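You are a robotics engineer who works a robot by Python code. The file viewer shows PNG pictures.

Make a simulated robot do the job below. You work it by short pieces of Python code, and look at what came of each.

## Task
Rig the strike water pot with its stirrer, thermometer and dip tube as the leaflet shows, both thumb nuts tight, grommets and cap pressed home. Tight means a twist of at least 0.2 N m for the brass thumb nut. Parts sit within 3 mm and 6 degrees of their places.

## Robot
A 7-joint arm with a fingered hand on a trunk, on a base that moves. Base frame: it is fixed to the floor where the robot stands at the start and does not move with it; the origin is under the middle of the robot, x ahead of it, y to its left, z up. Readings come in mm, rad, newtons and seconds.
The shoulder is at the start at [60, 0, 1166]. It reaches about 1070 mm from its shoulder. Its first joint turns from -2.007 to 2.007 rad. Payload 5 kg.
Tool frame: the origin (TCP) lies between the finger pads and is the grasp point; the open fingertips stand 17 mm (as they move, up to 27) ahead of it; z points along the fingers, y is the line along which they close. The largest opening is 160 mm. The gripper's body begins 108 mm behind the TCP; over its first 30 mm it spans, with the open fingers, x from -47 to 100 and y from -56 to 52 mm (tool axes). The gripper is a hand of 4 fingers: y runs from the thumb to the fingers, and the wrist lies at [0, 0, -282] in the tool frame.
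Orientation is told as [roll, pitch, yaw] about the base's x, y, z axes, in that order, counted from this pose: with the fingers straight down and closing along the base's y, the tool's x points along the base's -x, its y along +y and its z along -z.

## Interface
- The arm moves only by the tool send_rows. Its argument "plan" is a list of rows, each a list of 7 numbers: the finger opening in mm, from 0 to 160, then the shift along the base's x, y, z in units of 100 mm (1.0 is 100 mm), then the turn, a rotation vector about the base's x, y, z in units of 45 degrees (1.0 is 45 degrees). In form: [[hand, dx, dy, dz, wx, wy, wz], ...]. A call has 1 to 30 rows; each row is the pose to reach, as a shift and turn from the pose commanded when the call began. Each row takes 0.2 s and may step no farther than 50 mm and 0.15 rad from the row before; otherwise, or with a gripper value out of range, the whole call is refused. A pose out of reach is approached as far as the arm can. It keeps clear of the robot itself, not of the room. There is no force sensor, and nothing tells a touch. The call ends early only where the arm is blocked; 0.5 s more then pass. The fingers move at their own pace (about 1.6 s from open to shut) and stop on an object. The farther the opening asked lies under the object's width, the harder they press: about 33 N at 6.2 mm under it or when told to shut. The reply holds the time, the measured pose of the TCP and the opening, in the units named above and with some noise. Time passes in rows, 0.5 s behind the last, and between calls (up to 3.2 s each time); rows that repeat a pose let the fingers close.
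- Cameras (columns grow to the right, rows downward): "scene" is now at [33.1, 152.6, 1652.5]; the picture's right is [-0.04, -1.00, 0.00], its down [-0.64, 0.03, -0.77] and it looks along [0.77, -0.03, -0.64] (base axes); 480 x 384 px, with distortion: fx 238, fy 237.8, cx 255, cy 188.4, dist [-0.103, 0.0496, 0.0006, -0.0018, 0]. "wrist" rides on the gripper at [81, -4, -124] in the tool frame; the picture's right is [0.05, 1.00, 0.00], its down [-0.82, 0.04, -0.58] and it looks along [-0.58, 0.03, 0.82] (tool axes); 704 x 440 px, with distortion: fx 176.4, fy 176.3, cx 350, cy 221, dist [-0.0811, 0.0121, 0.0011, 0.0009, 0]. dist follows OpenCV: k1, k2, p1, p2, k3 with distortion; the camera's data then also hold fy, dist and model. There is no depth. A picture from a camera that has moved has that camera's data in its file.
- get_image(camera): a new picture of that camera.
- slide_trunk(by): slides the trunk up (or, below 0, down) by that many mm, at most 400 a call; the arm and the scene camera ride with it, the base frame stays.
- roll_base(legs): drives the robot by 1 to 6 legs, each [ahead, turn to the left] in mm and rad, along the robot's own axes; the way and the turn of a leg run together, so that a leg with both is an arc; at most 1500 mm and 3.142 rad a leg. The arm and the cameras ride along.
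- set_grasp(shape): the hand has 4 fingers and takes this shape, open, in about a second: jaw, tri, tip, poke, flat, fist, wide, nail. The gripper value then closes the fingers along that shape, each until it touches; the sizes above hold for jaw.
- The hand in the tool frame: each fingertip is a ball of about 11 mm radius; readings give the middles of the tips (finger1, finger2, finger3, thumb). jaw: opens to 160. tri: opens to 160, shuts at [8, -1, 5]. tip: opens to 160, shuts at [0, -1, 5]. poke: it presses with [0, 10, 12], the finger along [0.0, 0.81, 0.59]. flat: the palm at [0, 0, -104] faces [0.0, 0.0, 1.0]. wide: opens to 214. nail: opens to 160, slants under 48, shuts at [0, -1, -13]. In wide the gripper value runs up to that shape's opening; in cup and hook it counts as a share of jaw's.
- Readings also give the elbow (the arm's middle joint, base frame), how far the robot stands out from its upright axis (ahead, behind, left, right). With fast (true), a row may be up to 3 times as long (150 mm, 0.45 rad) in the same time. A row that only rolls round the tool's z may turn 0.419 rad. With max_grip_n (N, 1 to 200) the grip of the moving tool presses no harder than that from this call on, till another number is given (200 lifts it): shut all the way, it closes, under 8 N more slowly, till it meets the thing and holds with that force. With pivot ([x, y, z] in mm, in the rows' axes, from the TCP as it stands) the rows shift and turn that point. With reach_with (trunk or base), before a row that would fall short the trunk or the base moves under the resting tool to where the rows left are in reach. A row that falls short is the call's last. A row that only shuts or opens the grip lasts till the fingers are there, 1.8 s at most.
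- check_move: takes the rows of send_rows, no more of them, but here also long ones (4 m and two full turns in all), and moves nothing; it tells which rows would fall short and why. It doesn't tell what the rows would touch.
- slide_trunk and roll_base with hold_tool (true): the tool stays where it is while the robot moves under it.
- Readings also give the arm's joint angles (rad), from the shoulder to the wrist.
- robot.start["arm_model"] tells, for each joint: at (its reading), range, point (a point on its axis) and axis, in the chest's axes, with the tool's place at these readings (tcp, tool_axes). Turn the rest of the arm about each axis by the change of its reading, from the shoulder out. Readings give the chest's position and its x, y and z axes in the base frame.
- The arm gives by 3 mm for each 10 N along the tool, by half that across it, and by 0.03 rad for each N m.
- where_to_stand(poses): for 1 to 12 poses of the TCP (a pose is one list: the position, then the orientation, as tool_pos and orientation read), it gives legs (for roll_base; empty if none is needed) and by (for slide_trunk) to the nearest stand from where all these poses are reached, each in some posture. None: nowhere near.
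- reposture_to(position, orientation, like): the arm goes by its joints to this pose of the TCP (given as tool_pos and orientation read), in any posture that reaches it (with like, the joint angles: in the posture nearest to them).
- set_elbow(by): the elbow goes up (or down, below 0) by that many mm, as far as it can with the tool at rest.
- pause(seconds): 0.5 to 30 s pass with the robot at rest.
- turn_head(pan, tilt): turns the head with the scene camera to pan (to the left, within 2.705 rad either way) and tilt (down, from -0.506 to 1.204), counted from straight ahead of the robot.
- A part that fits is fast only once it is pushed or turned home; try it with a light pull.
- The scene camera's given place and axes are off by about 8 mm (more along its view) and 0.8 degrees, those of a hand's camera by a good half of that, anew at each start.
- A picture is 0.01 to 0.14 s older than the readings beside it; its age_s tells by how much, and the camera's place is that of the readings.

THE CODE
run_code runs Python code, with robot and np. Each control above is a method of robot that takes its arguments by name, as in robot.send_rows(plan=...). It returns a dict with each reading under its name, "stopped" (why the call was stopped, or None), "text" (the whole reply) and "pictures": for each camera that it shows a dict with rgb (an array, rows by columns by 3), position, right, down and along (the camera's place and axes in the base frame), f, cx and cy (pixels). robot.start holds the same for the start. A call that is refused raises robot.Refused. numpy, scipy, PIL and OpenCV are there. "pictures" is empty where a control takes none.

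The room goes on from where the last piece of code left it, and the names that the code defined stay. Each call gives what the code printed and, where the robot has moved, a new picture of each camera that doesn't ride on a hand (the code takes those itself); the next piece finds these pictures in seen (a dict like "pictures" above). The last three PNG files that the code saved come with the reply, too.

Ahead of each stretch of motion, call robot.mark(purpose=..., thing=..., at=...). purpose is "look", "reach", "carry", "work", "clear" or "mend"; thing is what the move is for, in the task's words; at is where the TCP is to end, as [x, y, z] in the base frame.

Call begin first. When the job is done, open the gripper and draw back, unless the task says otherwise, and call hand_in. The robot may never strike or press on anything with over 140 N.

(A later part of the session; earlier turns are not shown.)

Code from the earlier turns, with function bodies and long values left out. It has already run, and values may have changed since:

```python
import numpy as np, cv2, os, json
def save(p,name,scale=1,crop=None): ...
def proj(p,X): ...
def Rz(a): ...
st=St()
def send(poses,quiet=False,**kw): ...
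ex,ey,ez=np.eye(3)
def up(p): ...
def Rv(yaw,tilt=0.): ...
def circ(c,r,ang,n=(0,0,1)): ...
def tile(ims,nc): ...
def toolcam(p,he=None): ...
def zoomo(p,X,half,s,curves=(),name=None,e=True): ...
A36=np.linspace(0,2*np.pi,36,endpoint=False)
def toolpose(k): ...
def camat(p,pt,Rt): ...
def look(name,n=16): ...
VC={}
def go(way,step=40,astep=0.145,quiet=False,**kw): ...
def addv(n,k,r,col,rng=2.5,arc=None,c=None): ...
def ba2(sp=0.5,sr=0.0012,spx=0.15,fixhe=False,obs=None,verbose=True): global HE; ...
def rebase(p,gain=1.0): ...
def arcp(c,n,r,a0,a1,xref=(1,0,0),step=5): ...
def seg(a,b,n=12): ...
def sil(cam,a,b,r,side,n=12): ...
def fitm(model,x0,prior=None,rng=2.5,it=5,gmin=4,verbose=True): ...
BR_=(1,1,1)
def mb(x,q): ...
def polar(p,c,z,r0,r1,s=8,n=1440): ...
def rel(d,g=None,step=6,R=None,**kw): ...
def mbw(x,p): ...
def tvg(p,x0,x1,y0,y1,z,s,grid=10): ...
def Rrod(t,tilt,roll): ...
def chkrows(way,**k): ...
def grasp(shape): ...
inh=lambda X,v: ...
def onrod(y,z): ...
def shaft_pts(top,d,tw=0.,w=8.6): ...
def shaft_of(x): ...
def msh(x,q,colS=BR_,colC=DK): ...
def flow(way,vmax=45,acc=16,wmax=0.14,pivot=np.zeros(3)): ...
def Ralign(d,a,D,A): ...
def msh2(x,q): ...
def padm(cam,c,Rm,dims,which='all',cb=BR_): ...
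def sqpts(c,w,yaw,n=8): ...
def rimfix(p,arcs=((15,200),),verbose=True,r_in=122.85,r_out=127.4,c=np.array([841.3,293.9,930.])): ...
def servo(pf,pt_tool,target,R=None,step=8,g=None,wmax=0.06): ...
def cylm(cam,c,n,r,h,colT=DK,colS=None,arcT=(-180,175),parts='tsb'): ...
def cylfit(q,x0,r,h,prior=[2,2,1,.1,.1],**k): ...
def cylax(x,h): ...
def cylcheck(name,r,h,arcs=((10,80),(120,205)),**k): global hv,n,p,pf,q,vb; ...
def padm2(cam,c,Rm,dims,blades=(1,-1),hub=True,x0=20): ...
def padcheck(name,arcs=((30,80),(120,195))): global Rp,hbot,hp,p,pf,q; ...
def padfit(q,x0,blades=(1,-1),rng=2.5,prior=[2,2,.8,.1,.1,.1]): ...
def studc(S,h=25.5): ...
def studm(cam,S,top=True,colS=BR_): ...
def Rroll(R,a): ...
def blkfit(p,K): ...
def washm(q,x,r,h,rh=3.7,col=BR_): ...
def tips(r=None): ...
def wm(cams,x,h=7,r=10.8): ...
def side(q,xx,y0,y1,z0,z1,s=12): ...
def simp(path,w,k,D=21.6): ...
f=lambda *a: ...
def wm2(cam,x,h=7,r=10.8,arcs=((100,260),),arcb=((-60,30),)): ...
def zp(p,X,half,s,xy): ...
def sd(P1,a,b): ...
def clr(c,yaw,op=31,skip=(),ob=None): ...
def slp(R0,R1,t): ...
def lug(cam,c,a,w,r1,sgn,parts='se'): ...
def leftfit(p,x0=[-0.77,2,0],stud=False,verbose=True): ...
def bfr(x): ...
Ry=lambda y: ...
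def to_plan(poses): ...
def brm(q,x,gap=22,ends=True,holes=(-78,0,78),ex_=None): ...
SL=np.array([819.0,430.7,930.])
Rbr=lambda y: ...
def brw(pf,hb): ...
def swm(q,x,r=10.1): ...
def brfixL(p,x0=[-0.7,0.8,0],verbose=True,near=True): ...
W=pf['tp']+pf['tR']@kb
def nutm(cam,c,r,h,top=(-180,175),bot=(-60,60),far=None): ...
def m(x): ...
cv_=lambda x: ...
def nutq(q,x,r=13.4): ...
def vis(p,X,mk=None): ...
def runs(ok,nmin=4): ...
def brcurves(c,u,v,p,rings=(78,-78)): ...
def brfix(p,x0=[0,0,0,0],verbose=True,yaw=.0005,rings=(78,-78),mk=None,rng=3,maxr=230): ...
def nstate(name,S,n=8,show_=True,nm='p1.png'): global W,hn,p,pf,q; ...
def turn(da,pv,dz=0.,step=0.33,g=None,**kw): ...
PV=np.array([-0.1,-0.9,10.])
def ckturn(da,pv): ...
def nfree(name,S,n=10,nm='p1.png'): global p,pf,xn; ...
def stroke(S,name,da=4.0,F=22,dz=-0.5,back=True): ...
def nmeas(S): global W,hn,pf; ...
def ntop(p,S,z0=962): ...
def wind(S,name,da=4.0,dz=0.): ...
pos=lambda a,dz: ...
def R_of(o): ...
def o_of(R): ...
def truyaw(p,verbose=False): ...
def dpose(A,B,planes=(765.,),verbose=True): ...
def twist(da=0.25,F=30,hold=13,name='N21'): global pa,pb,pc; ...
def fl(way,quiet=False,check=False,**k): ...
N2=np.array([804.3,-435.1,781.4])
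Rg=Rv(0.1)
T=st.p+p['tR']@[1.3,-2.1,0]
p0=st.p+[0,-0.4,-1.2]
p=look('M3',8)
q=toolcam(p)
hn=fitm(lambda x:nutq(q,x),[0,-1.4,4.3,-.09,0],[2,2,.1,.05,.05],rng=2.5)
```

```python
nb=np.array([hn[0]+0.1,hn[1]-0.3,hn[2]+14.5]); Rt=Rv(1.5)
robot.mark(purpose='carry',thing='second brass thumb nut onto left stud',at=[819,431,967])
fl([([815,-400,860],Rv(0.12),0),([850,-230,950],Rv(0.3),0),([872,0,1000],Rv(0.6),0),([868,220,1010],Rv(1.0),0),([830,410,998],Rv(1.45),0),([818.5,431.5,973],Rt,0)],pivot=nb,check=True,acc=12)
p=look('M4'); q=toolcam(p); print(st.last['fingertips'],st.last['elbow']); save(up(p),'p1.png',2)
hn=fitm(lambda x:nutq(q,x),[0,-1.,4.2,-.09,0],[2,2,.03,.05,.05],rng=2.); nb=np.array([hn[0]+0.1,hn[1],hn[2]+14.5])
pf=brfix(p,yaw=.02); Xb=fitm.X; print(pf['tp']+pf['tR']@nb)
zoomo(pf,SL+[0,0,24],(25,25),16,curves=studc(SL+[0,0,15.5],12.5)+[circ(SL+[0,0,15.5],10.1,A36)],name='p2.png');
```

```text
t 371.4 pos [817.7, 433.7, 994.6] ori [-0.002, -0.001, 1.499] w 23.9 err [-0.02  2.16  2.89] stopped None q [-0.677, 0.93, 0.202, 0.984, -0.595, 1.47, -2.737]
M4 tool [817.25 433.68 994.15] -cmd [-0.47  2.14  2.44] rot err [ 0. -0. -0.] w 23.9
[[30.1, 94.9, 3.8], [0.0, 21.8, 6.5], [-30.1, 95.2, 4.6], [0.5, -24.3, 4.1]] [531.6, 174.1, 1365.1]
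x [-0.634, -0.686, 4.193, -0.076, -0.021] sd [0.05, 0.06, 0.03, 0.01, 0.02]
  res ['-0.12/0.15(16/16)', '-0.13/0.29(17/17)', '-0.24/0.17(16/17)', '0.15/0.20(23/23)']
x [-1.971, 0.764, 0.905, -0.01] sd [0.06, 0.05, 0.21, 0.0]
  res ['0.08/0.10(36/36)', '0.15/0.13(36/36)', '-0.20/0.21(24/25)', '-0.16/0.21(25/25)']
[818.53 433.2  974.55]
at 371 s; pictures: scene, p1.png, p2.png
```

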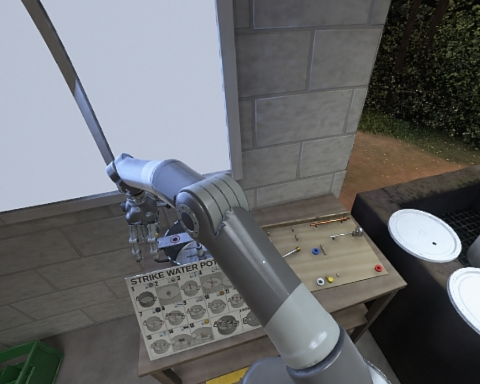

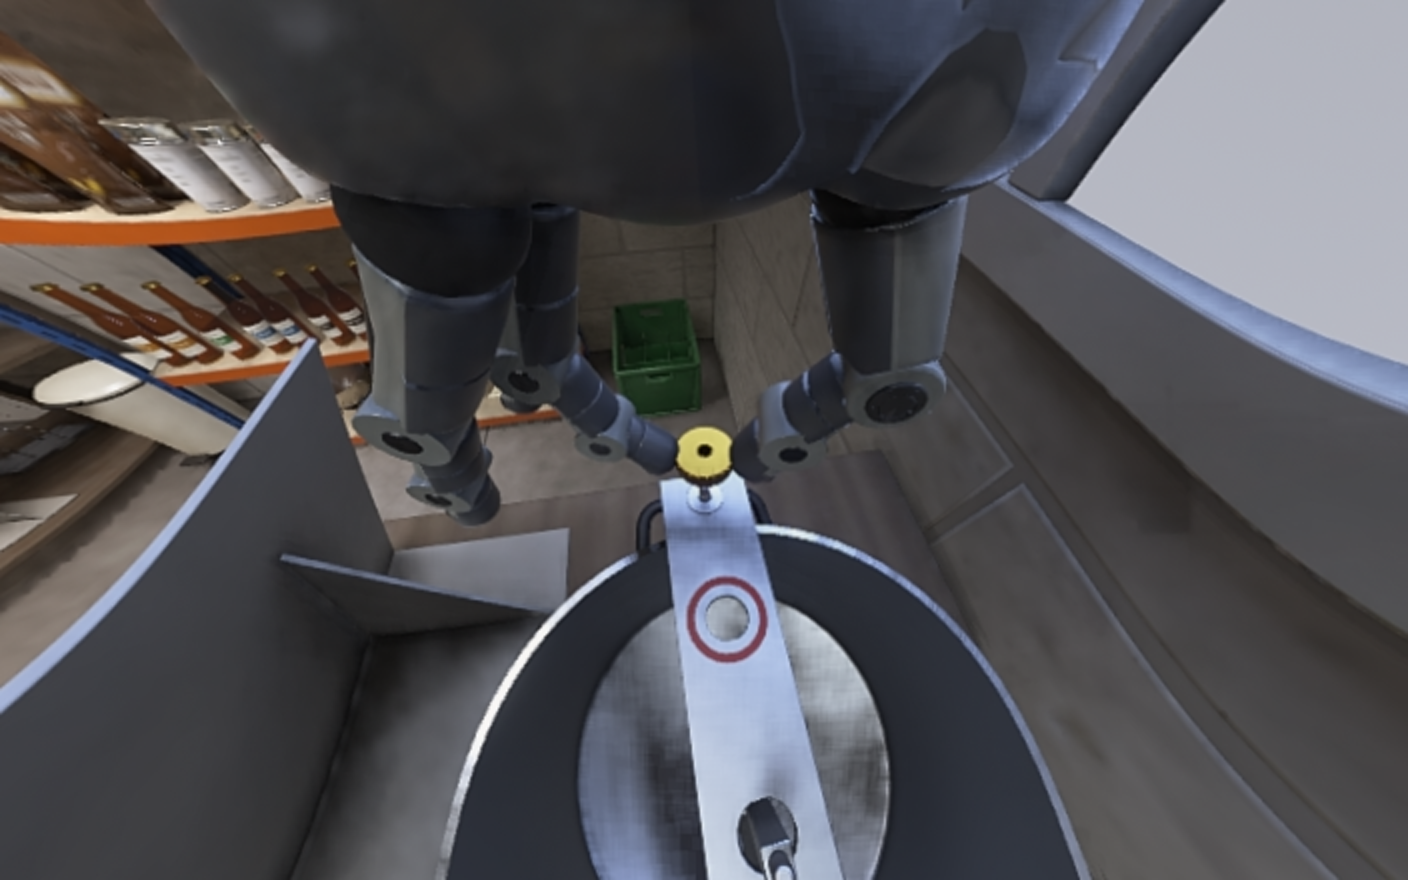

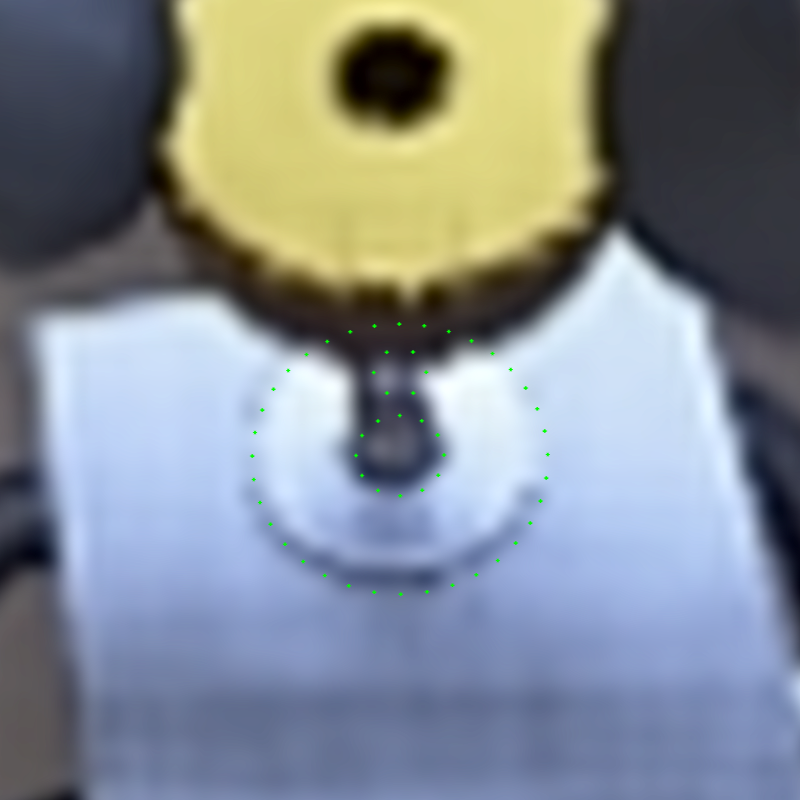

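```python
AL=((20,75),(122,170))
pr=rimfix(p,AL); print(pr['tp']+pr['tR']@nb)
def m(x):
    S=np.array([x[0],x[1],945.5]); return [(pr,sil(pr,S+[0,0,5],S+[0,0,9],2.8,s_,5),BR_,S+[0,0,7]) for s_ in(1,-1)]+[(pr,arcp(S,ez,3.4,-100,100,pr['position']-S,15),BR_,S)]
xs=fitm(m,SL[:2],[1.5,1.5],rng=1.5)
SLr=np.array([xs[0],(xs[1]+SL[1])/2,930.]); print(SLr)
servo(pr,nb,[SLr[0]-0.3,SLr[1],959],step=8)
def lstate(name,nm='p1.png'):
    global p,q,pr,hn,W
    p=look(name,8); q=toolcam(p); pr=rimfix(p,AL,verbose=False)
    hn=fitm(lambda x:nutq(q,x),[0,-1.,4.2,-.08,0],[2,2,.03,.05,.05],rng=2.5,verbose=False); W=pr['tp']+pr['tR']@nb
    print('nut-stud',W-SLr,'inhand',np.round(hn,2)); zoomo(pr,SLr+[0,0,28],(45,35),10,name=nm)
lstate('M5')
```

```text
x [-1.977, 1.021, 0.246, -0.062] sd [0.05, 0.12, 0.17, 0.04]
  res ['-0.04/0.10(19/19)', '0.04/0.14(19/19)', '0.03/0.10(17/17)', '-0.02/0.14(17/17)']
[819.98 433.17 975.21]
x [819.919, 431.681] sd [0.07, 0.12]
  res ['0.24/0.24(5/5)', '0.08/0.01(5/5)', '-0.01/0.12(14/14)']
[819.92 431.19 930.  ]
t 372.4 pos [818.4, 431.9, 977.2] ori [-0.002, -0.002, 1.498] w 23.9 err [1.04 2.34 1.7 ] stopped None q [-0.668, 0.941, 0.208, 1.011, -0.585, 1.424, -2.717]
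M5 tool [817.73 431.74 976.57] -cmd [0.36 2.18 1.07] rot err [ 0. -0. -0.] w 23.9
nut-stud [-0.08 -0.4  27.99] inhand [-0.61 -0.68  4.19 -0.08 -0.02]
at 372 s; pictures: scene, p1.png
```

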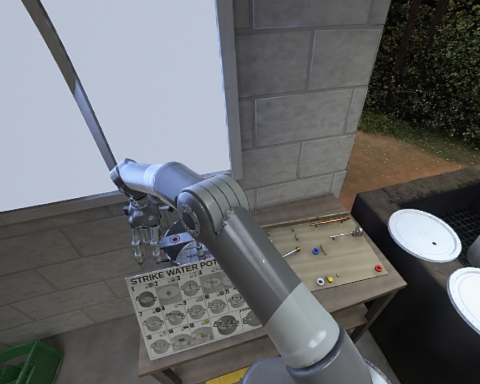

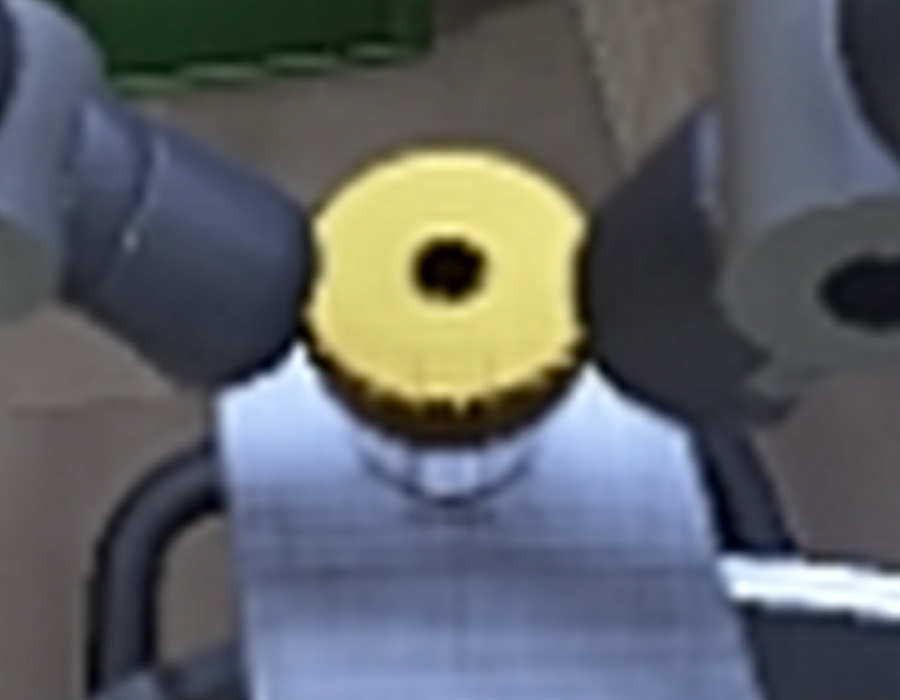

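```python
import inspect
print(st.p, st.g, o_of(st.R), PV, SLr)
```

```text
[817.36 429.56 975.5 ] 0 [0.  0.  1.5] [-0.1 -0.9 10. ] [819.92 431.19 930.  ]
at 372 s; pictures: none, as the robot has not moved
```

```python
lstate('L9')
for e in st.log[-12:]: print(e[0],o_of(e[1]),e[2])
```

```text
L9 tool [817.73 431.74 976.57] -cmd [0.36 2.18 1.07] rot err [ 0. -0. -0.] w 23.9
nut-stud [-0.08 -0.4  27.99] inhand [-0.61 -0.68  4.19 -0.08 -0.02]
[860.87 155.44 963.51] [0.   0.   1.98] 0
[861.83 156.78 962.71] [ 0.   0.  -0.3] 36
[860.87 155.44 962.71] [0.   0.   1.98] 0
[861.04 155.23 962.41] [0.   0.   2.28] 36
[861.04 155.23 962.41] [0.   0.   2.28] 0
[860.9  155.4  962.41] [0.   0.   2.03] 0
[860.9  155.4  962.41] [0.   0.   2.03] 34
[ 804.2 -434.1  819.4] [0.  0.  0.1] 36
[ 803.13 -436.33  784.5 ] [0.  0.  0.1] 36
[ 803.13 -436.73  811.3 ] [0.  0.  0.1] 0
[817.72 431.54 991.71] [0.  0.  1.5] 0
[817.36 429.56 975.5 ] [0.  0.  1.5] 0
at 372 s; pictures: p1.png
```

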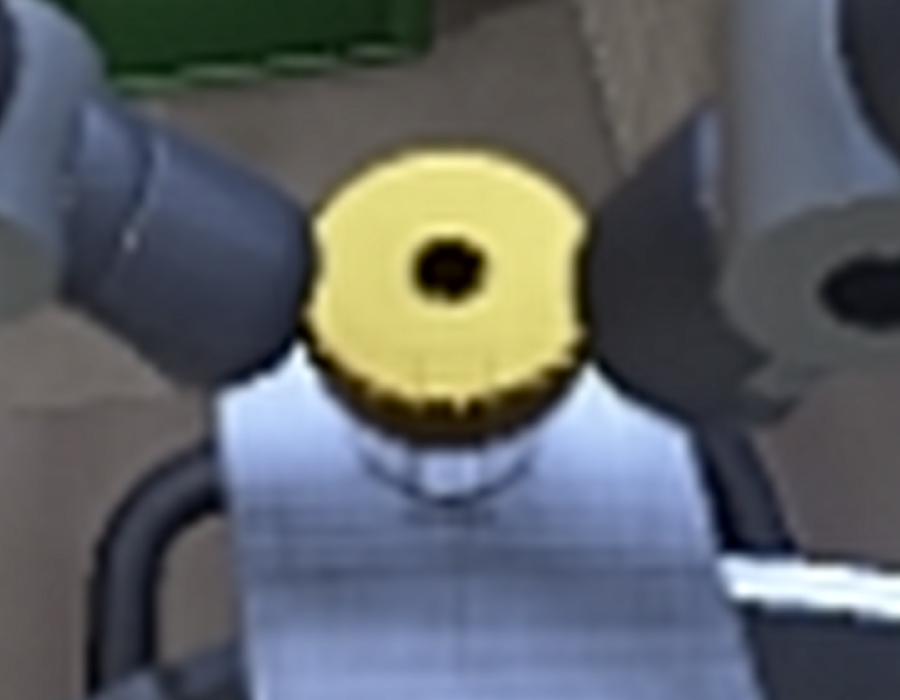

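```python
for e in st.log[-36:]: print(np.round(e[0],1),np.round(o_of(e[1]),2),e[2], e[3].get('tool_pos'), e[3].get('width'))
print(nb)
```

```text
[820.3 434.3 947.7] [ 0.    0.   -1.41] 0 [822.0, 434.5, 949.2] 9.8
[ 824.3  424.3 1004.7] [ 0.    0.   -1.41] 50 [825.3, 425.0, 1006.6] 49.9
[ 907.9 -102.4  819.6] [ 0.    0.   -1.57] 36 [910.1, -101.4, 822.0] 37.0
[ 907.1 -102.3  784.8] [ 0.    0.   -1.57] 36 [908.6, -102.3, 786.8] 37.0
[ 907.1 -102.7  812. ] [ 0.    0.   -1.57] 0 [907.1, -101.8, 813.8] 22.2
[864.2 157.2 992.3] [ 0.   0.  -0.3] 0 [864.3, 159.2, 991.5] 22.2
[861.8 156.3 978.8] [ 0.   0.  -0.3] 0 [864.0, 157.1, 979.0] 22.2
[861.8 156.4 972.8] [ 0.   0.  -0.3] 0 [863.4, 158.0, 974.8] 22.2
[861.8 156.8 968.8] [ 0.   0.  -0.3] 0 [862.7, 158.1, 971.9] 22.1
[861.8 156.8 965.3] [ 0.   0.  -0.3] 0 [862.0, 157.6, 967.6] 22.1
[861.8 156.8 962.8] [ 0.   0.  -0.3] 0 [862.5, 158.2, 967.1] 22.1
[860.9 155.4 962.2] [0.   0.   1.98] 0 [863.0, 156.0, 967.0] 22.2
[861.  156.5 962.5] [0.   0.   0.68] 0 [862.2, 156.3, 967.0] 22.2
[861.  156.5 969. ] [0.   0.   0.68] 0 [862.7, 157.3, 968.9] 21.2
[861.  156.5 966.5] [0.   0.   0.68] 37 [861.5, 157.8, 967.8] 29.6
[861.8 156.8 965. ] [ 0.   0.  -0.3] 37 [863.1, 157.8, 966.6] 37.5
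[860.9 155.4 964.5] [0.   0.   1.98] 0 [862.8, 155.9, 965.5] 21.4
[861.8 156.8 964.5] [ 0.   0.  -0.3] 36 [861.4, 157.9, 965.8] 36.5
[860.9 155.4 963.7] [0.   0.   1.98] 0 [863.7, 154.9, 964.1] 21.1
[861.8 156.8 963.7] [ 0.   0.  -0.3] 36 [863.8, 158.3, 964.2] 36.3
[860.9 155.4 963.5] [0.   0.   1.98] 0 [862.9, 156.1, 965.0] 20.8
[861.8 156.8 963.5] [ 0.   0.  -0.3] 36 [863.2, 159.0, 964.9] 36.3
[860.9 155.4 963.5] [0.   0.   1.98] 0 [862.4, 155.6, 964.2] 22.6
[861.8 156.8 963.5] [ 0.   0.  -0.3] 36 [863.2, 157.3, 966.2] 37.4
[860.9 155.4 963.5] [0.   0.   1.98] 0 [861.8, 157.1, 965.6] 20.4
[861.8 156.8 962.7] [ 0.   0.  -0.3] 36 [863.5, 158.5, 966.8] 35.5
[860.9 155.4 962.7] [0.   0.   1.98] 0 [861.1, 152.4, 972.8] 17.2
[861.  155.2 962.4] [0.   0.   2.28] 36 [862.1, 155.2, 964.8] 37.1
[861.  155.2 962.4] [0.   0.   2.28] 0 [863.2, 157.3, 964.1] 21.6
[860.9 155.4 962.4] [0.   0.   2.03] 0 [863.3, 157.4, 964.1] 21.7
[860.9 155.4 962.4] [0.   0.   2.03] 34 [863.4, 157.6, 964.0] 33.6
[ 804.2 -434.1  819.4] [0.  0.  0.1] 36 [804.6, -433.7, 821.3] 35.6
[ 803.1 -436.3  784.5] [0.  0.  0.1] 36 [803.4, -435.1, 787.2] 36.2
[ 803.1 -436.7  811.3] [0.  0.  0.1] 0 [803.9, -436.7, 812.4] 23.9
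[817.7 431.5 991.7] [0.  0.  1.5] 0 [817.7, 433.7, 994.6] 23.9
[817.4 429.6 975.5] [0.  0.  1.5] 0 [818.4, 431.9, 977.2] 23.9
[-0.53 -0.69 18.69]
at 372 s; pictures: none, as the robot has not moved
```

```python
robot.mark(purpose='carry',thing='brass thumb nut, onto the left stud',at=[817.5,431,966])
rel([0,0.2,-7.5],step=2.5); lstate('L10')
```

```text
t 373.5 pos [818.1, 432.1, 970.4] ori [-0.002, -0.002, 1.498] w 23.1 err [0.74 2.34 2.4 ] stopped None q [-0.667, 0.948, 0.208, 1.016, -0.581, 1.408, -2.71]
L10 tool [817.91 431.41 970.03] -cmd [0.54 1.65 2.03] rot err [ 0. -0. -0.] w 23.1
nut-stud [ 0.12 -0.37 20.88] inhand [-0.47 -0.16  4.2  -0.11 -0.04]
at 374 s; pictures: scene, p1.png
```

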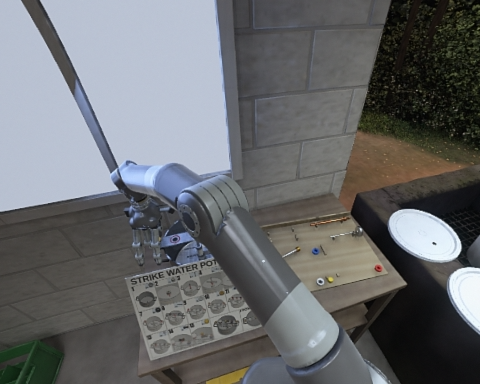

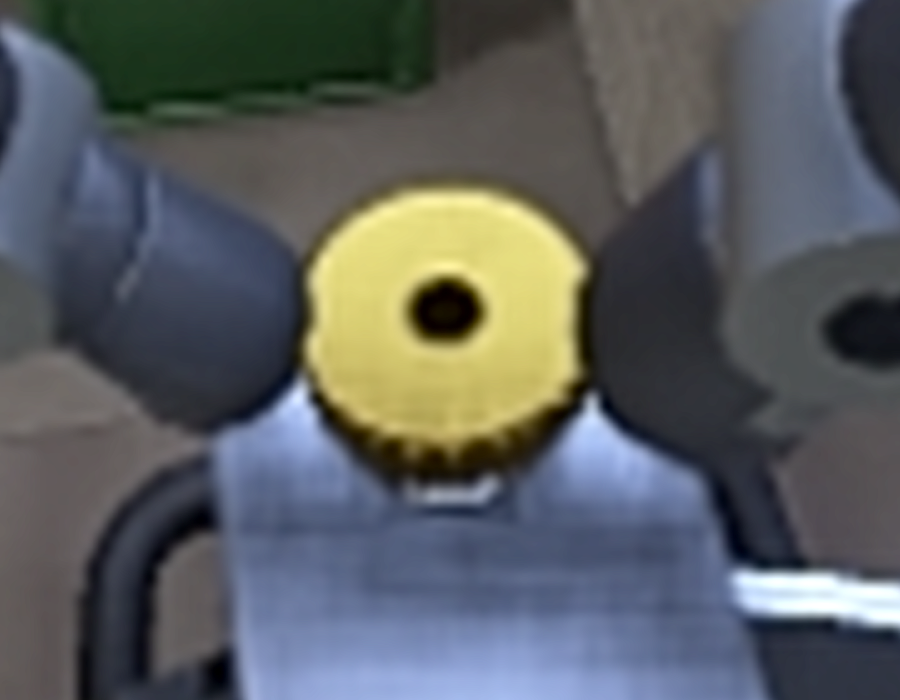

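```python
rel([0,0.2,-5],step=2.5); lstate('L11')
```

```text
t 374.6 pos [817.7, 431.8, 966.4] ori [-0.002, -0.004, 1.498] w 23.8 err [0.34 1.84 3.4 ] stopped None q [-0.667, 0.951, 0.209, 1.019, -0.579, 1.4, -2.707]
L11 tool [817.48 431.54 966.57] -cmd [0.11 1.58 3.57] rot err [ 0.01 -0.   -0.  ] w 23.8
nut-stud [-0.08 -0.39 18.07] inhand [-1.67 -0.36  4.19 -0.08  0.  ]
at 375 s; pictures: scene, p1.png
```

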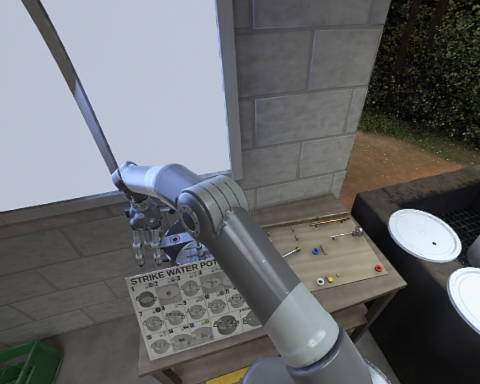

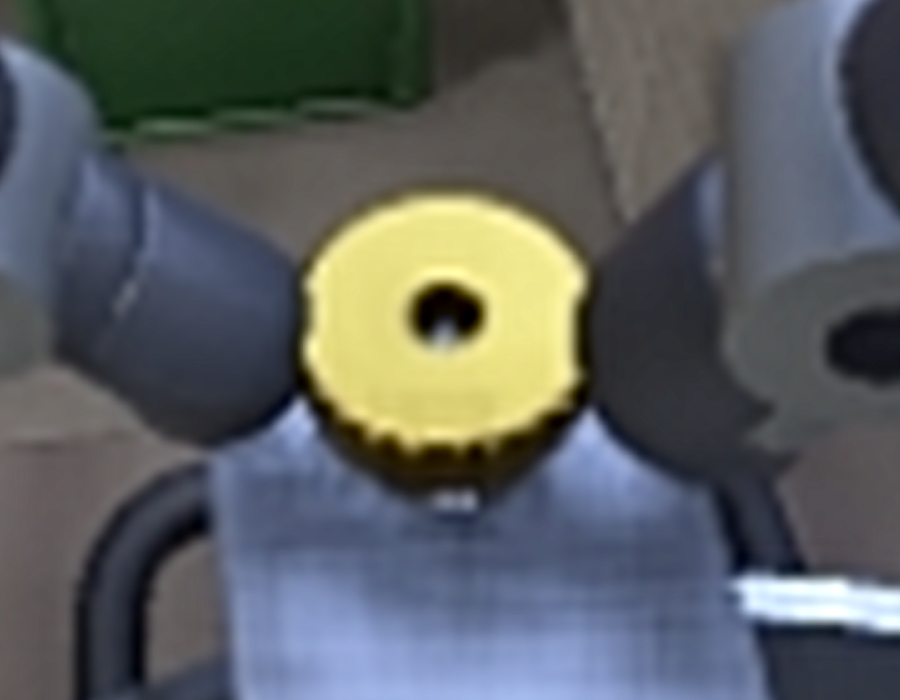

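```python
PV=np.array([-0.4,-0.7,10.])
c=st.p+st.R@PV
rows=[(c-Rz(-4*t)@st.R@PV,Rz(-4*t)@st.R,0) for t in np.linspace(0.1,1,10)]
tx=robot.check_move(plan=to_plan(rows))['text']; print(tx)
assert tx.startswith('every row')
robot.mark(purpose='work',thing='brass thumb nut on the left stud, turn it clockwise',at=[817.5,431,965])
turn(-4.0,PV,dz=-0.3); print(st.last['fingertips'])
SLb=np.array([818.4,431.7,930.])
brfix.x=np.zeros(4)
p=look('L12',10); save(up(p['rgb'],2),'p2.png') if False else None
try:
    nstate('L12',SLb,n=10)
except Exception as e: print('err',e)
save(p['rgb'],'p2.png')
```

```text
every row is in reach
fingertips at the last pose, as now bent (base frame): [[901.0, 372.0, 961.0], [832.0, 414.0, 959.0], [853.0, 336.0, 961.0], [805.0, 450.0, 961.0]]
t 378.1 pos [818.7, 432.8, 966.1] ori [-0.006, 0.0, -2.503] w 24.1 err [-0.13  2.81  3.4 ] stopped None q [-1.056, 1.028, -0.618, 1.004, 0.126, 1.491, 0.915]
[[30.2, 95.8, 4.8], [-0.4, 20.1, 5.4], [-30.1, 94.2, 5.1], [-0.4, -23.4, 3.0]]
L12 tool [818.99 432.64 966.15] -cmd [0.16 2.66 3.45] rot err [ 0.01  0.   -0.  ] w 24.1
L12 tool [818.99 432.64 966.15] -cmd [0.16 2.66 3.45] rot err [ 0.01  0.   -0.  ] w 24.1
fix [ 0.06 -0.03  0.   -0.  ] nut-stud [-0.71  1.26 17.46] inhand [-0.48 -0.75  4.3  -0.14  0.06] tips [-0.4, 20.1, 5.4] [-0.4, -23.4, 3.0]
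at 378 s; pictures: scene, p1.png, p2.png
```

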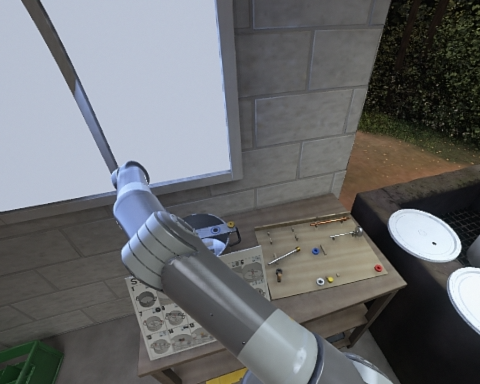

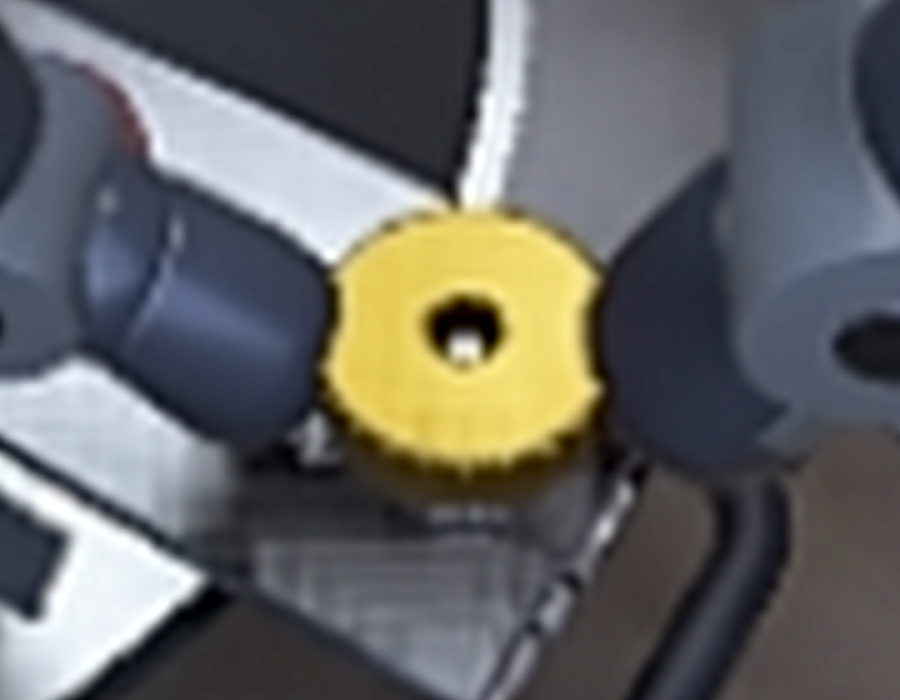

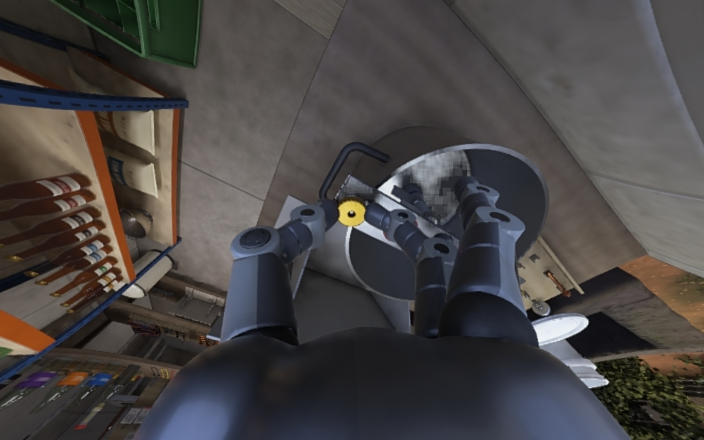

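```python
def wind2(zc,da=4.0):
    c=st.p+st.R@PV; Q0=st.R.copy(); c[2]=zc-10; N=int(np.ceil(da/0.41))+1; w=np.ones(N); w[0]=w[-1]=0.55; s=np.cumsum(w)/w.sum()
    rows=[(c-Q0@PV,Q0,36)]+[(c-Rz(da*t)@Q0@PV,Rz(da*t)@Q0,36) for t in s]
    send(rows)
def lfree(name,nm='p1.png',z0=962):
    global p,pf,xn
    p=look(name,10); pf=rimfix(p,AL,verbose=False); S=SLr
    def m(x):
        c=np.array([S[0]+x[1],S[1]+x[2],x[0]]); xr=pf['position']-c
        return [(pf,arcp(c,ez,12.6,135,225,xr,6),None,c),(pf,arcp(c,ez,12.6,-50,50,xr,6),None,c),(pf,arcp(c-ez*9,ez,13.4,-50,50,xr,6),None,c),(pf,arcp(c,ez,3.4,-170,170,xr,15),None,c)]
    xn=fitm(m,[z0,0,0],[3,.02,.02],rng=2.5)
    print('fix',p['position']-pf['position'],'top',xn[0],'nut in hand',inh([S[0],S[1],xn[0]],pf))
    zoomo(pf,S+[0,0,28],(45,35),10,curves=fitm.X,name=nm)
wind2(964.2); lfree('L13')
```

```text
t 380.9 pos [818.9, 431.1, 966.0] ori [0.001, -0.003, 1.509] w 37.2 err [1.54 1.14 1.8 ] stopped None q [-0.675, 0.955, 0.194, 1.014, -0.569, 1.403, -2.724]
L13 tool [818.2  431.73 965.77] -cmd [0.83 1.77 1.57] rot err [ 0.   -0.    0.01] w 37.2
x [963.24, -0.021, -0.007] sd [0.09, 0.02, 0.02]
  res ['-0.41/0.14(16/16)', '-0.45/0.29(17/17)', '-0.20/0.41(14/17)', '0.01/0.27(22/23)']
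fix [-0.73  1.2   0.35] top 963.2402735706506 nut in hand [-0.72 -0.95  2.17]
at 381 s; pictures: scene, p1.png
```

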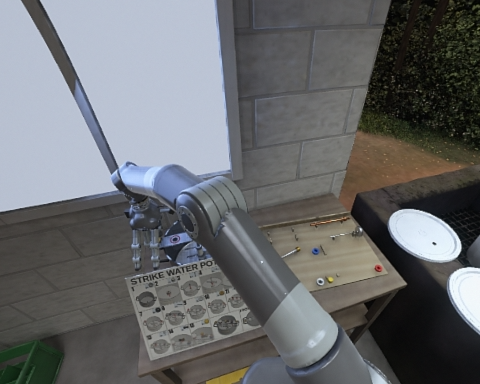

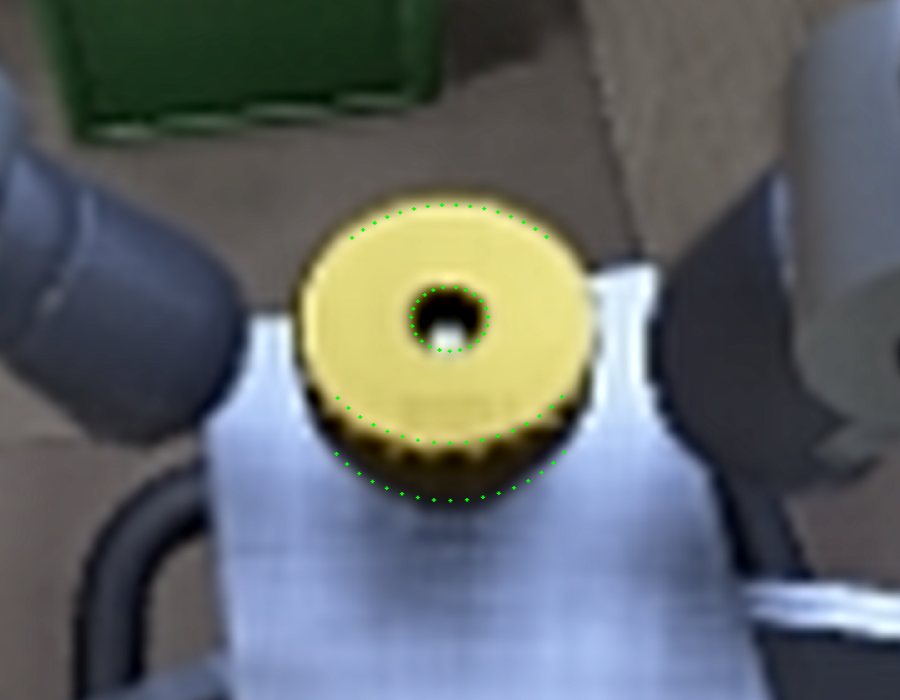

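```python
def stroke2(da=4.0,F=22,dz=-0.4):
    c=st.p+st.R@PV; Q0=st.R.copy(); N=int(np.ceil(da/0.33))+2; w=np.ones(N); w[0]=w[-1]=0.45; s=np.cumsum(w)/w.sum()
    rows=[(st.p.copy(),Q0,0)]+[(c+[0,0,dz*t]-Rz(-da*t)@Q0@PV,Rz(-da*t)@Q0,0) for t in s]
    r=send(rows,max_grip_n=F); print(r['fingertips'])
    return r['tool_pos'][2]-st.p[2]
for i,zc in enumerate((963.8,963.4)):
    e=stroke2()
    assert e<4.5
    wind2(zc); lfree('L%d'%(14+i),nm='p%d.png'%(i+1))
```

```text
t 385.4 pos [819.0, 432.5, 965.2] ori [-0.004, 0.002, -2.507] w 21.9 err [0.17 2.51 1.4 ] stopped None q [-1.066, 1.031, -0.641, 1.011, 0.143, 1.489, 0.909]
[[30.6, 98.3, 4.2], [0.5, 18.6, 5.8], [-29.8, 94.3, 5.0], [-0.7, -23.5, 3.4]]
t 389.1 pos [816.6, 430.3, 963.2] ori [-0.001, -0.002, 1.511] w 34.6 err [-0.76  0.34 -0.6 ] stopped None q [-0.663, 0.951, 0.216, 1.023, -0.586, 1.4, -2.716]
L14 tool [816.97 430.49 964.05] -cmd [-0.4   0.54  0.25] rot err [ 0.   -0.    0.01] w 34.6
x [962.595, -0.021, -0.008] sd [0.09, 0.02, 0.02]
  res ['-0.42/0.12(16/16)', '-0.69/0.28(17/17)', '-0.22/0.46(17/17)', '0.05/0.31(23/23)']
fix [-1.36  0.92 -0.33] top 962.5952501125998 nut in hand [-1.7  -1.49  1.79]
t 393.5 pos [821.2, 434.0, 964.8] ori [-0.004, 0.003, -2.501] w 20.3 err [2.37 4.01 1.4 ] stopped None q [-1.059, 1.03, -0.621, 1.005, 0.129, 1.482, 0.918]
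[[30.3, 95.9, 4.4], [-0.5, 20.1, 6.4], [-30.5, 94.7, 5.2], [0.1, -21.9, 4.0]]
t 397.2 pos [818.3, 431.7, 963.1] ori [-0.005, -0.001, 1.503] w 37.3 err [ 0.94  1.74 -0.3 ] stopped None q [-0.675, 0.951, 0.192, 1.025, -0.567, 1.391, -2.712]
L15 tool [817.75 430.96 963.08] -cmd [ 0.38  1.   -0.32] rot err [ 0. -0.  0.] w 37.3
x [961.919, -0.021, -0.008] sd [0.09, 0.02, 0.02]
  res ['-0.52/0.07(16/16)', '-0.55/0.20(17/17)', '-0.18/0.25(17/17)', '0.03/0.35(21/23)']
fix [-0.9   1.27 -0.24] top 961.9192375187814 nut in hand [-1.58 -1.16  1.41]
at 397 s; pictures: scene, p1.png, p2.png
```

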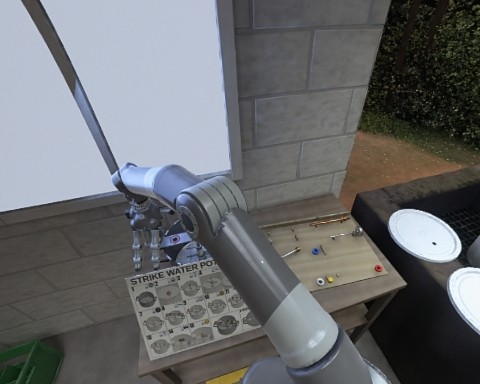

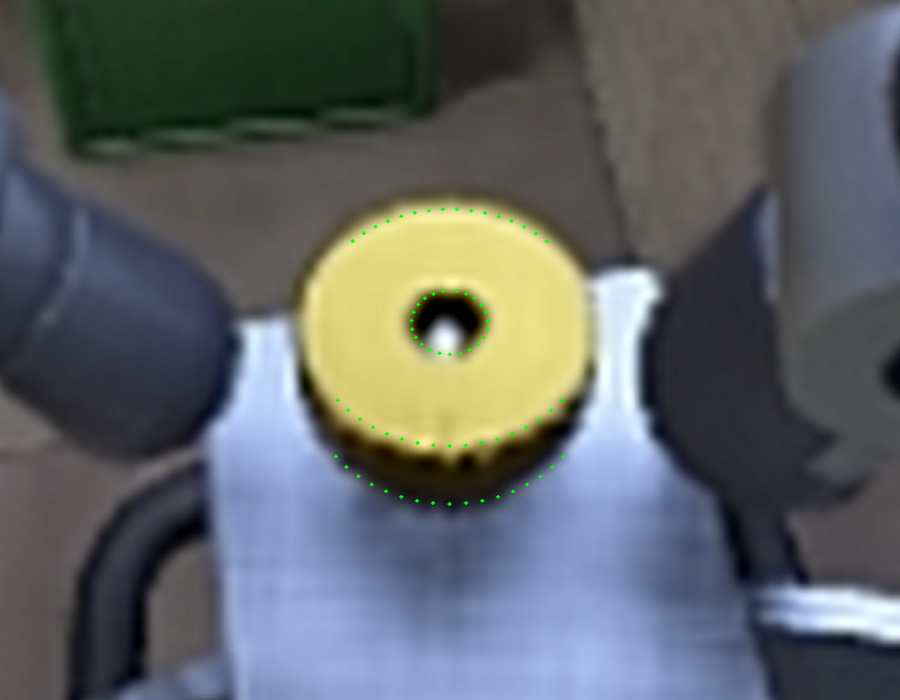

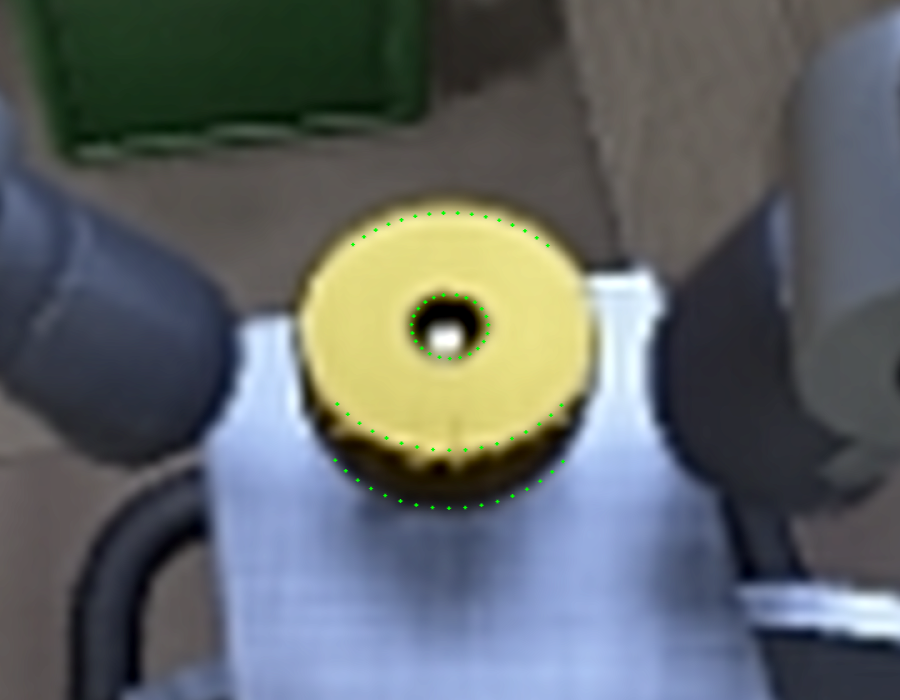

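```python
for i,zc in enumerate((964.0,964.0)):
    e=stroke2(dz=0)
    assert e<4.5
    wind2(zc); lfree('L%d'%(16+i),nm='p1.png')
ks=[k for k in VC if k.startswith('N') and k[1:3].isdigit() and int(k[1:3])>=12]
print([(k,np.round(o_of(VC[k]['tR'])[2],1)) for k in ks])
```

```text
t 401.6 pos [819.3, 433.1, 963.1] ori [-0.001, 0.001, -2.506] w 21.7 err [ 0.47  3.11 -0.3 ] stopped None q [-1.065, 1.033, -0.632, 1.005, 0.136, 1.485, 0.918]
[[30.4, 95.1, 3.9], [0.0, 20.5, 6.1], [-30.2, 101.9, 2.5], [0.3, -22.0, 2.7]]
t 405.2 pos [816.7, 431.4, 965.2] ori [-0.006, -0.002, 1.51] w 35.2 err [-0.66  1.44  1.2 ] stopped None q [-0.677, 0.948, 0.194, 1.023, -0.569, 1.395, -2.719]
L16 tool [817.06 431.57 965.4 ] -cmd [-0.3   1.61  1.4 ] rot err [ 0.   -0.01  0.01] w 35.2
x [961.414, -0.021, -0.008] sd [0.09, 0.02, 0.02]
  res ['-0.44/0.11(16/16)', '-0.68/0.28(17/17)', '-0.16/0.21(17/17)', '-0.12/0.28(20/23)']
fix [-1.31  0.8   0.25] top 961.4140021582383 nut in hand [-0.51 -1.5   3.74]
t 409.6 pos [820.0, 432.9, 964.4] ori [-0.001, 0.003, -2.508] w 21.0 err [1.17 2.91 0.4 ] stopped None q [-1.061, 1.033, -0.632, 1.004, 0.133, 1.491, 0.916]
[[29.5, 97.1, 4.5], [0.3, 18.8, 6.7], [-29.5, 97.2, 3.3], [-0.3, -23.3, 4.1]]
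t 413.3 pos [817.9, 430.1, 964.4] ori [-0.004, -0.002, 1.508] w 36.6 err [0.54 0.14 0.4 ] stopped None q [-0.663, 0.951, 0.218, 1.023, -0.592, 1.396, -2.707]
L17 tool [818.04 430.57 965.16] -cmd [0.68 0.61 1.16] rot err [ 0.   -0.    0.01] w 36.6
x [960.757, -0.02, -0.007] sd [0.09, 0.02, 0.02]
  res ['-0.43/0.10(16/16)', '-0.56/0.27(17/17)', '-0.06/0.18(17/17)', '-0.03/0.25(18/23)']
fix [-0.55  0.59  0.23] top 960.7570292722726 nut in hand [-1.28 -1.23  4.17]
[('N12', np.float64(0.7)), ('N13', np.float64(-0.3)), ('N14a', np.float64(2.0)), ('N14b', np.float64(-0.3)), ('N15a', np.float64(2.0)), ('N15b', np.float64(-0.3)), ('N16a', np.float64(2.0)), ('N16b', np.float64(-0.3)), ('N17a', np.float64(2.0)), ('N17b', np.float64(-0.3)), ('N18a', np.float64(2.0)), ('N18b', np.float64(-0.3)), ('N19a', np.float64(2.0)), ('N20', np.float64(2.3)), ('N21a', np.float64(2.3)), ('N21b', np.float64(2.0)), ('N21c', np.float64(2.0))]
at 413 s; pictures: scene, p1.png
```

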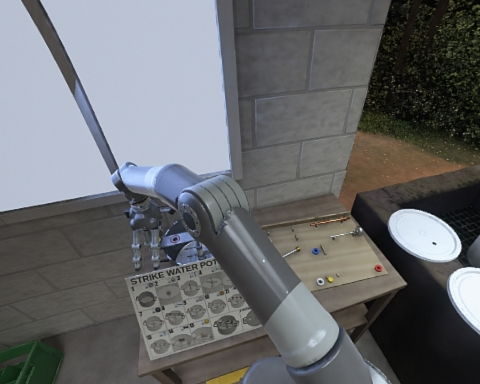

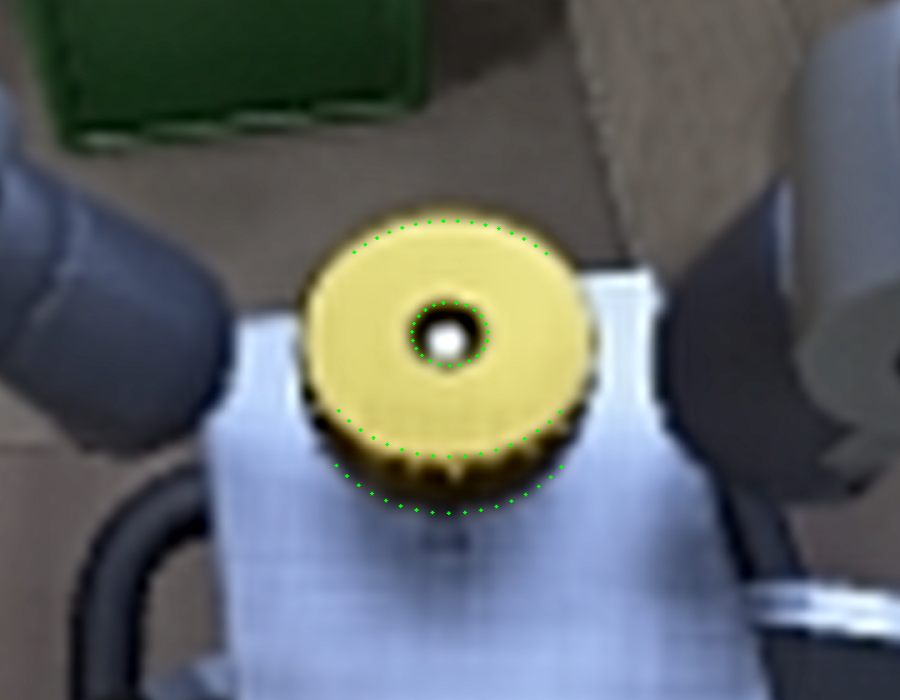

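```python
def holeoff(k):
    p=VC[k]; q=toolcam(p)
    im=p['rgb'].astype(float)
    u=proj(q,np.array([[-1,-1.2,4.]]))[0]
    x0,y0=int(u[0])-22,int(u[1])-22
    sub=im[y0:y0+45,x0:x0+45]
    yel=(np.minimum(sub[...,0],sub[...,1])-sub[...,2]); 
    big=cv2.resize(sub,None,fx=8,fy=8,interpolation=cv2.INTER_CUBIC)
    Y=(np.minimum(big[...,0],big[...,1])-big[...,2]); L=big.mean(2)
    m=((Y>0.5*np.percentile(Y,92))&(L>0.6*np.percentile(L[Y>np.percentile(Y,85)],50))).astype(np.uint8)
    cs,h=cv2.findContours(m,cv2.RETR_CCOMP,cv2.CHAIN_APPROX_NONE)
    oi=max(range(len(cs)),key=lambda i:len(cs[i]))
    ii=max([i for i in range(len(cs)) if h[0][i][3]==oi],key=lambda i:len(cs[i]))
    e=cv2.fitEllipse(cs[ii]); mm=np.zeros(m.shape,np.uint8); cv2.drawContours(mm,cs,ii,1,-1); mm=cv2.erode(mm,np.ones((5,5)))
    B=big[...,2]*mm; w=np.clip(B-0.6*B.max(),0,None); yy,xx=np.mgrid[:m.shape[0],:m.shape[1]]
    c=np.array([(w*xx).sum(),(w*yy).sum()])/w.sum()
    return (c-np.array(e[0]))/8, np.clip(big[100:260,100:260],0,255).astype(np.uint8)
ims=[]
for k in ['N13','N14b','N15b','N16b','N17b','N18b','N20','N21c','L13','L14','L15','L16','L17']:
    try:
        d,i=holeoff(k); print(k,np.round(d,2)); ims.append(np.ascontiguousarray(i[::-1,::-1]))
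    except Exception as e: print(k,e)
save(tile(ims,8),'p1.png')
```

```text
N13 [ 0.25 -1.12]
N14b [-0.38 -1.54]
N15b [-0.09 -1.08]
N16b [-0.08 -0.9 ]
N17b [-0.17 -0.52]
N18b [-0.1  -0.13]
N20 [ 0.26 -0.14]
N21c [ 0.14 -0.15]
L13 [-0.06 -2.28]
L14 [ 0.18 -1.86]
L15 [ 0.11 -1.5 ]
L16 [ 0.11 -1.17]
L17 [ 0.02 -0.89]
at 413 s; pictures: p1.png
```

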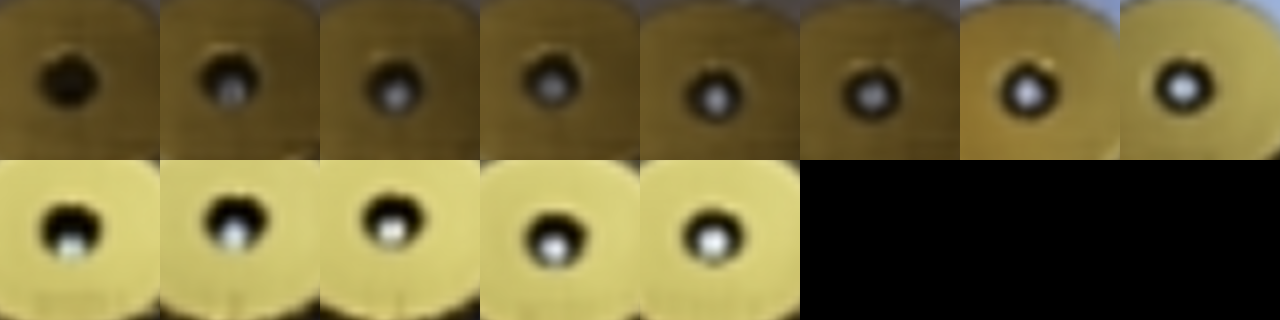

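```python
e=stroke2(dz=-0.3)
assert e<4.5
wind2(963.5); lfree('L18',z0=960); print(holeoff('L18')[0])
```

```text
t 417.8 pos [820.1, 431.9, 966.1] ori [-0.001, 0.001, -2.505] w 21.1 err [1.27 1.91 2.4 ] stopped None q [-1.051, 1.025, -0.602, 1.004, 0.108, 1.482, 0.93]
[[29.2, 93.5, 4.8], [0.2, 18.8, 5.5], [-29.8, 93.6, 3.5], [0.6, -21.1, 3.1]]
t 421.7 pos [818.0, 430.9, 966.3] ori [-0.003, 0.0, 1.506] w 36.1 err [0.64 0.94 2.8 ] stopped None q [-0.668, 0.951, 0.206, 1.021, -0.581, 1.398, -2.71]
L18 tool [818.48 430.45 965.61] -cmd [1.12 0.49 2.11] rot err [ 0. -0.  0.] w 36.1
x [960.095, -0.029, -0.005] sd [0.09, 0.02, 0.02]
  res ['-0.23/0.21(16/16)', '-0.37/0.30(15/17)', '-0.16/0.29(17/17)', '0.06/0.41(21/23)']
fix [-0.11  0.7   0.74] top 960.0949081568538 nut in hand [-1.52 -1.21  4.78]
[ 0.05 -0.43]
at 422 s; pictures: scene, p1.png
```

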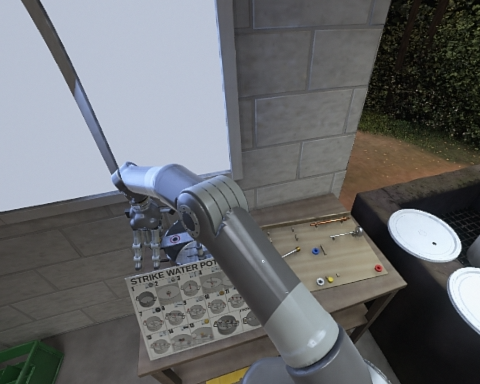

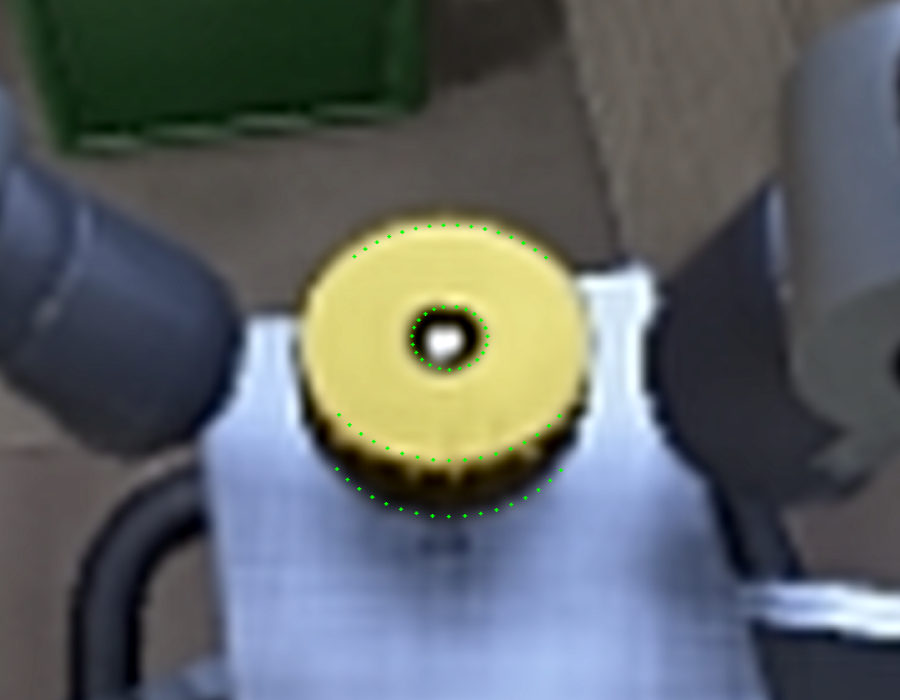

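```python
e=stroke2(da=2.6,F=26,dz=-0.6); p=look('L19',10); print(holeoff('L19')[0]); zoomo(toolcam(p),np.array([0,-1,8.]),(30,22),12,name='p1.png')
```

```text
t 425.2 pos [817.6, 434.0, 963.8] ori [0.002, 0.0, -1.102] w 21.0 err [-0.93  3.02  0.9 ] stopped None q [-0.925, 0.969, -0.311, 1.007, -0.133, 1.419, -0.328]
[[30.2, 101.1, 1.9], [0.4, 20.1, 5.1], [-30.3, 97.9, 4.3], [-0.4, -21.0, 2.9]]
L19 tool [818.39 433.57 964.5 ] -cmd [-0.14  2.58  1.6 ] rot err [-0. -0. -0.] w 21.0
[-0.13 -0.06]
at 425 s; pictures: scene, p1.png
```

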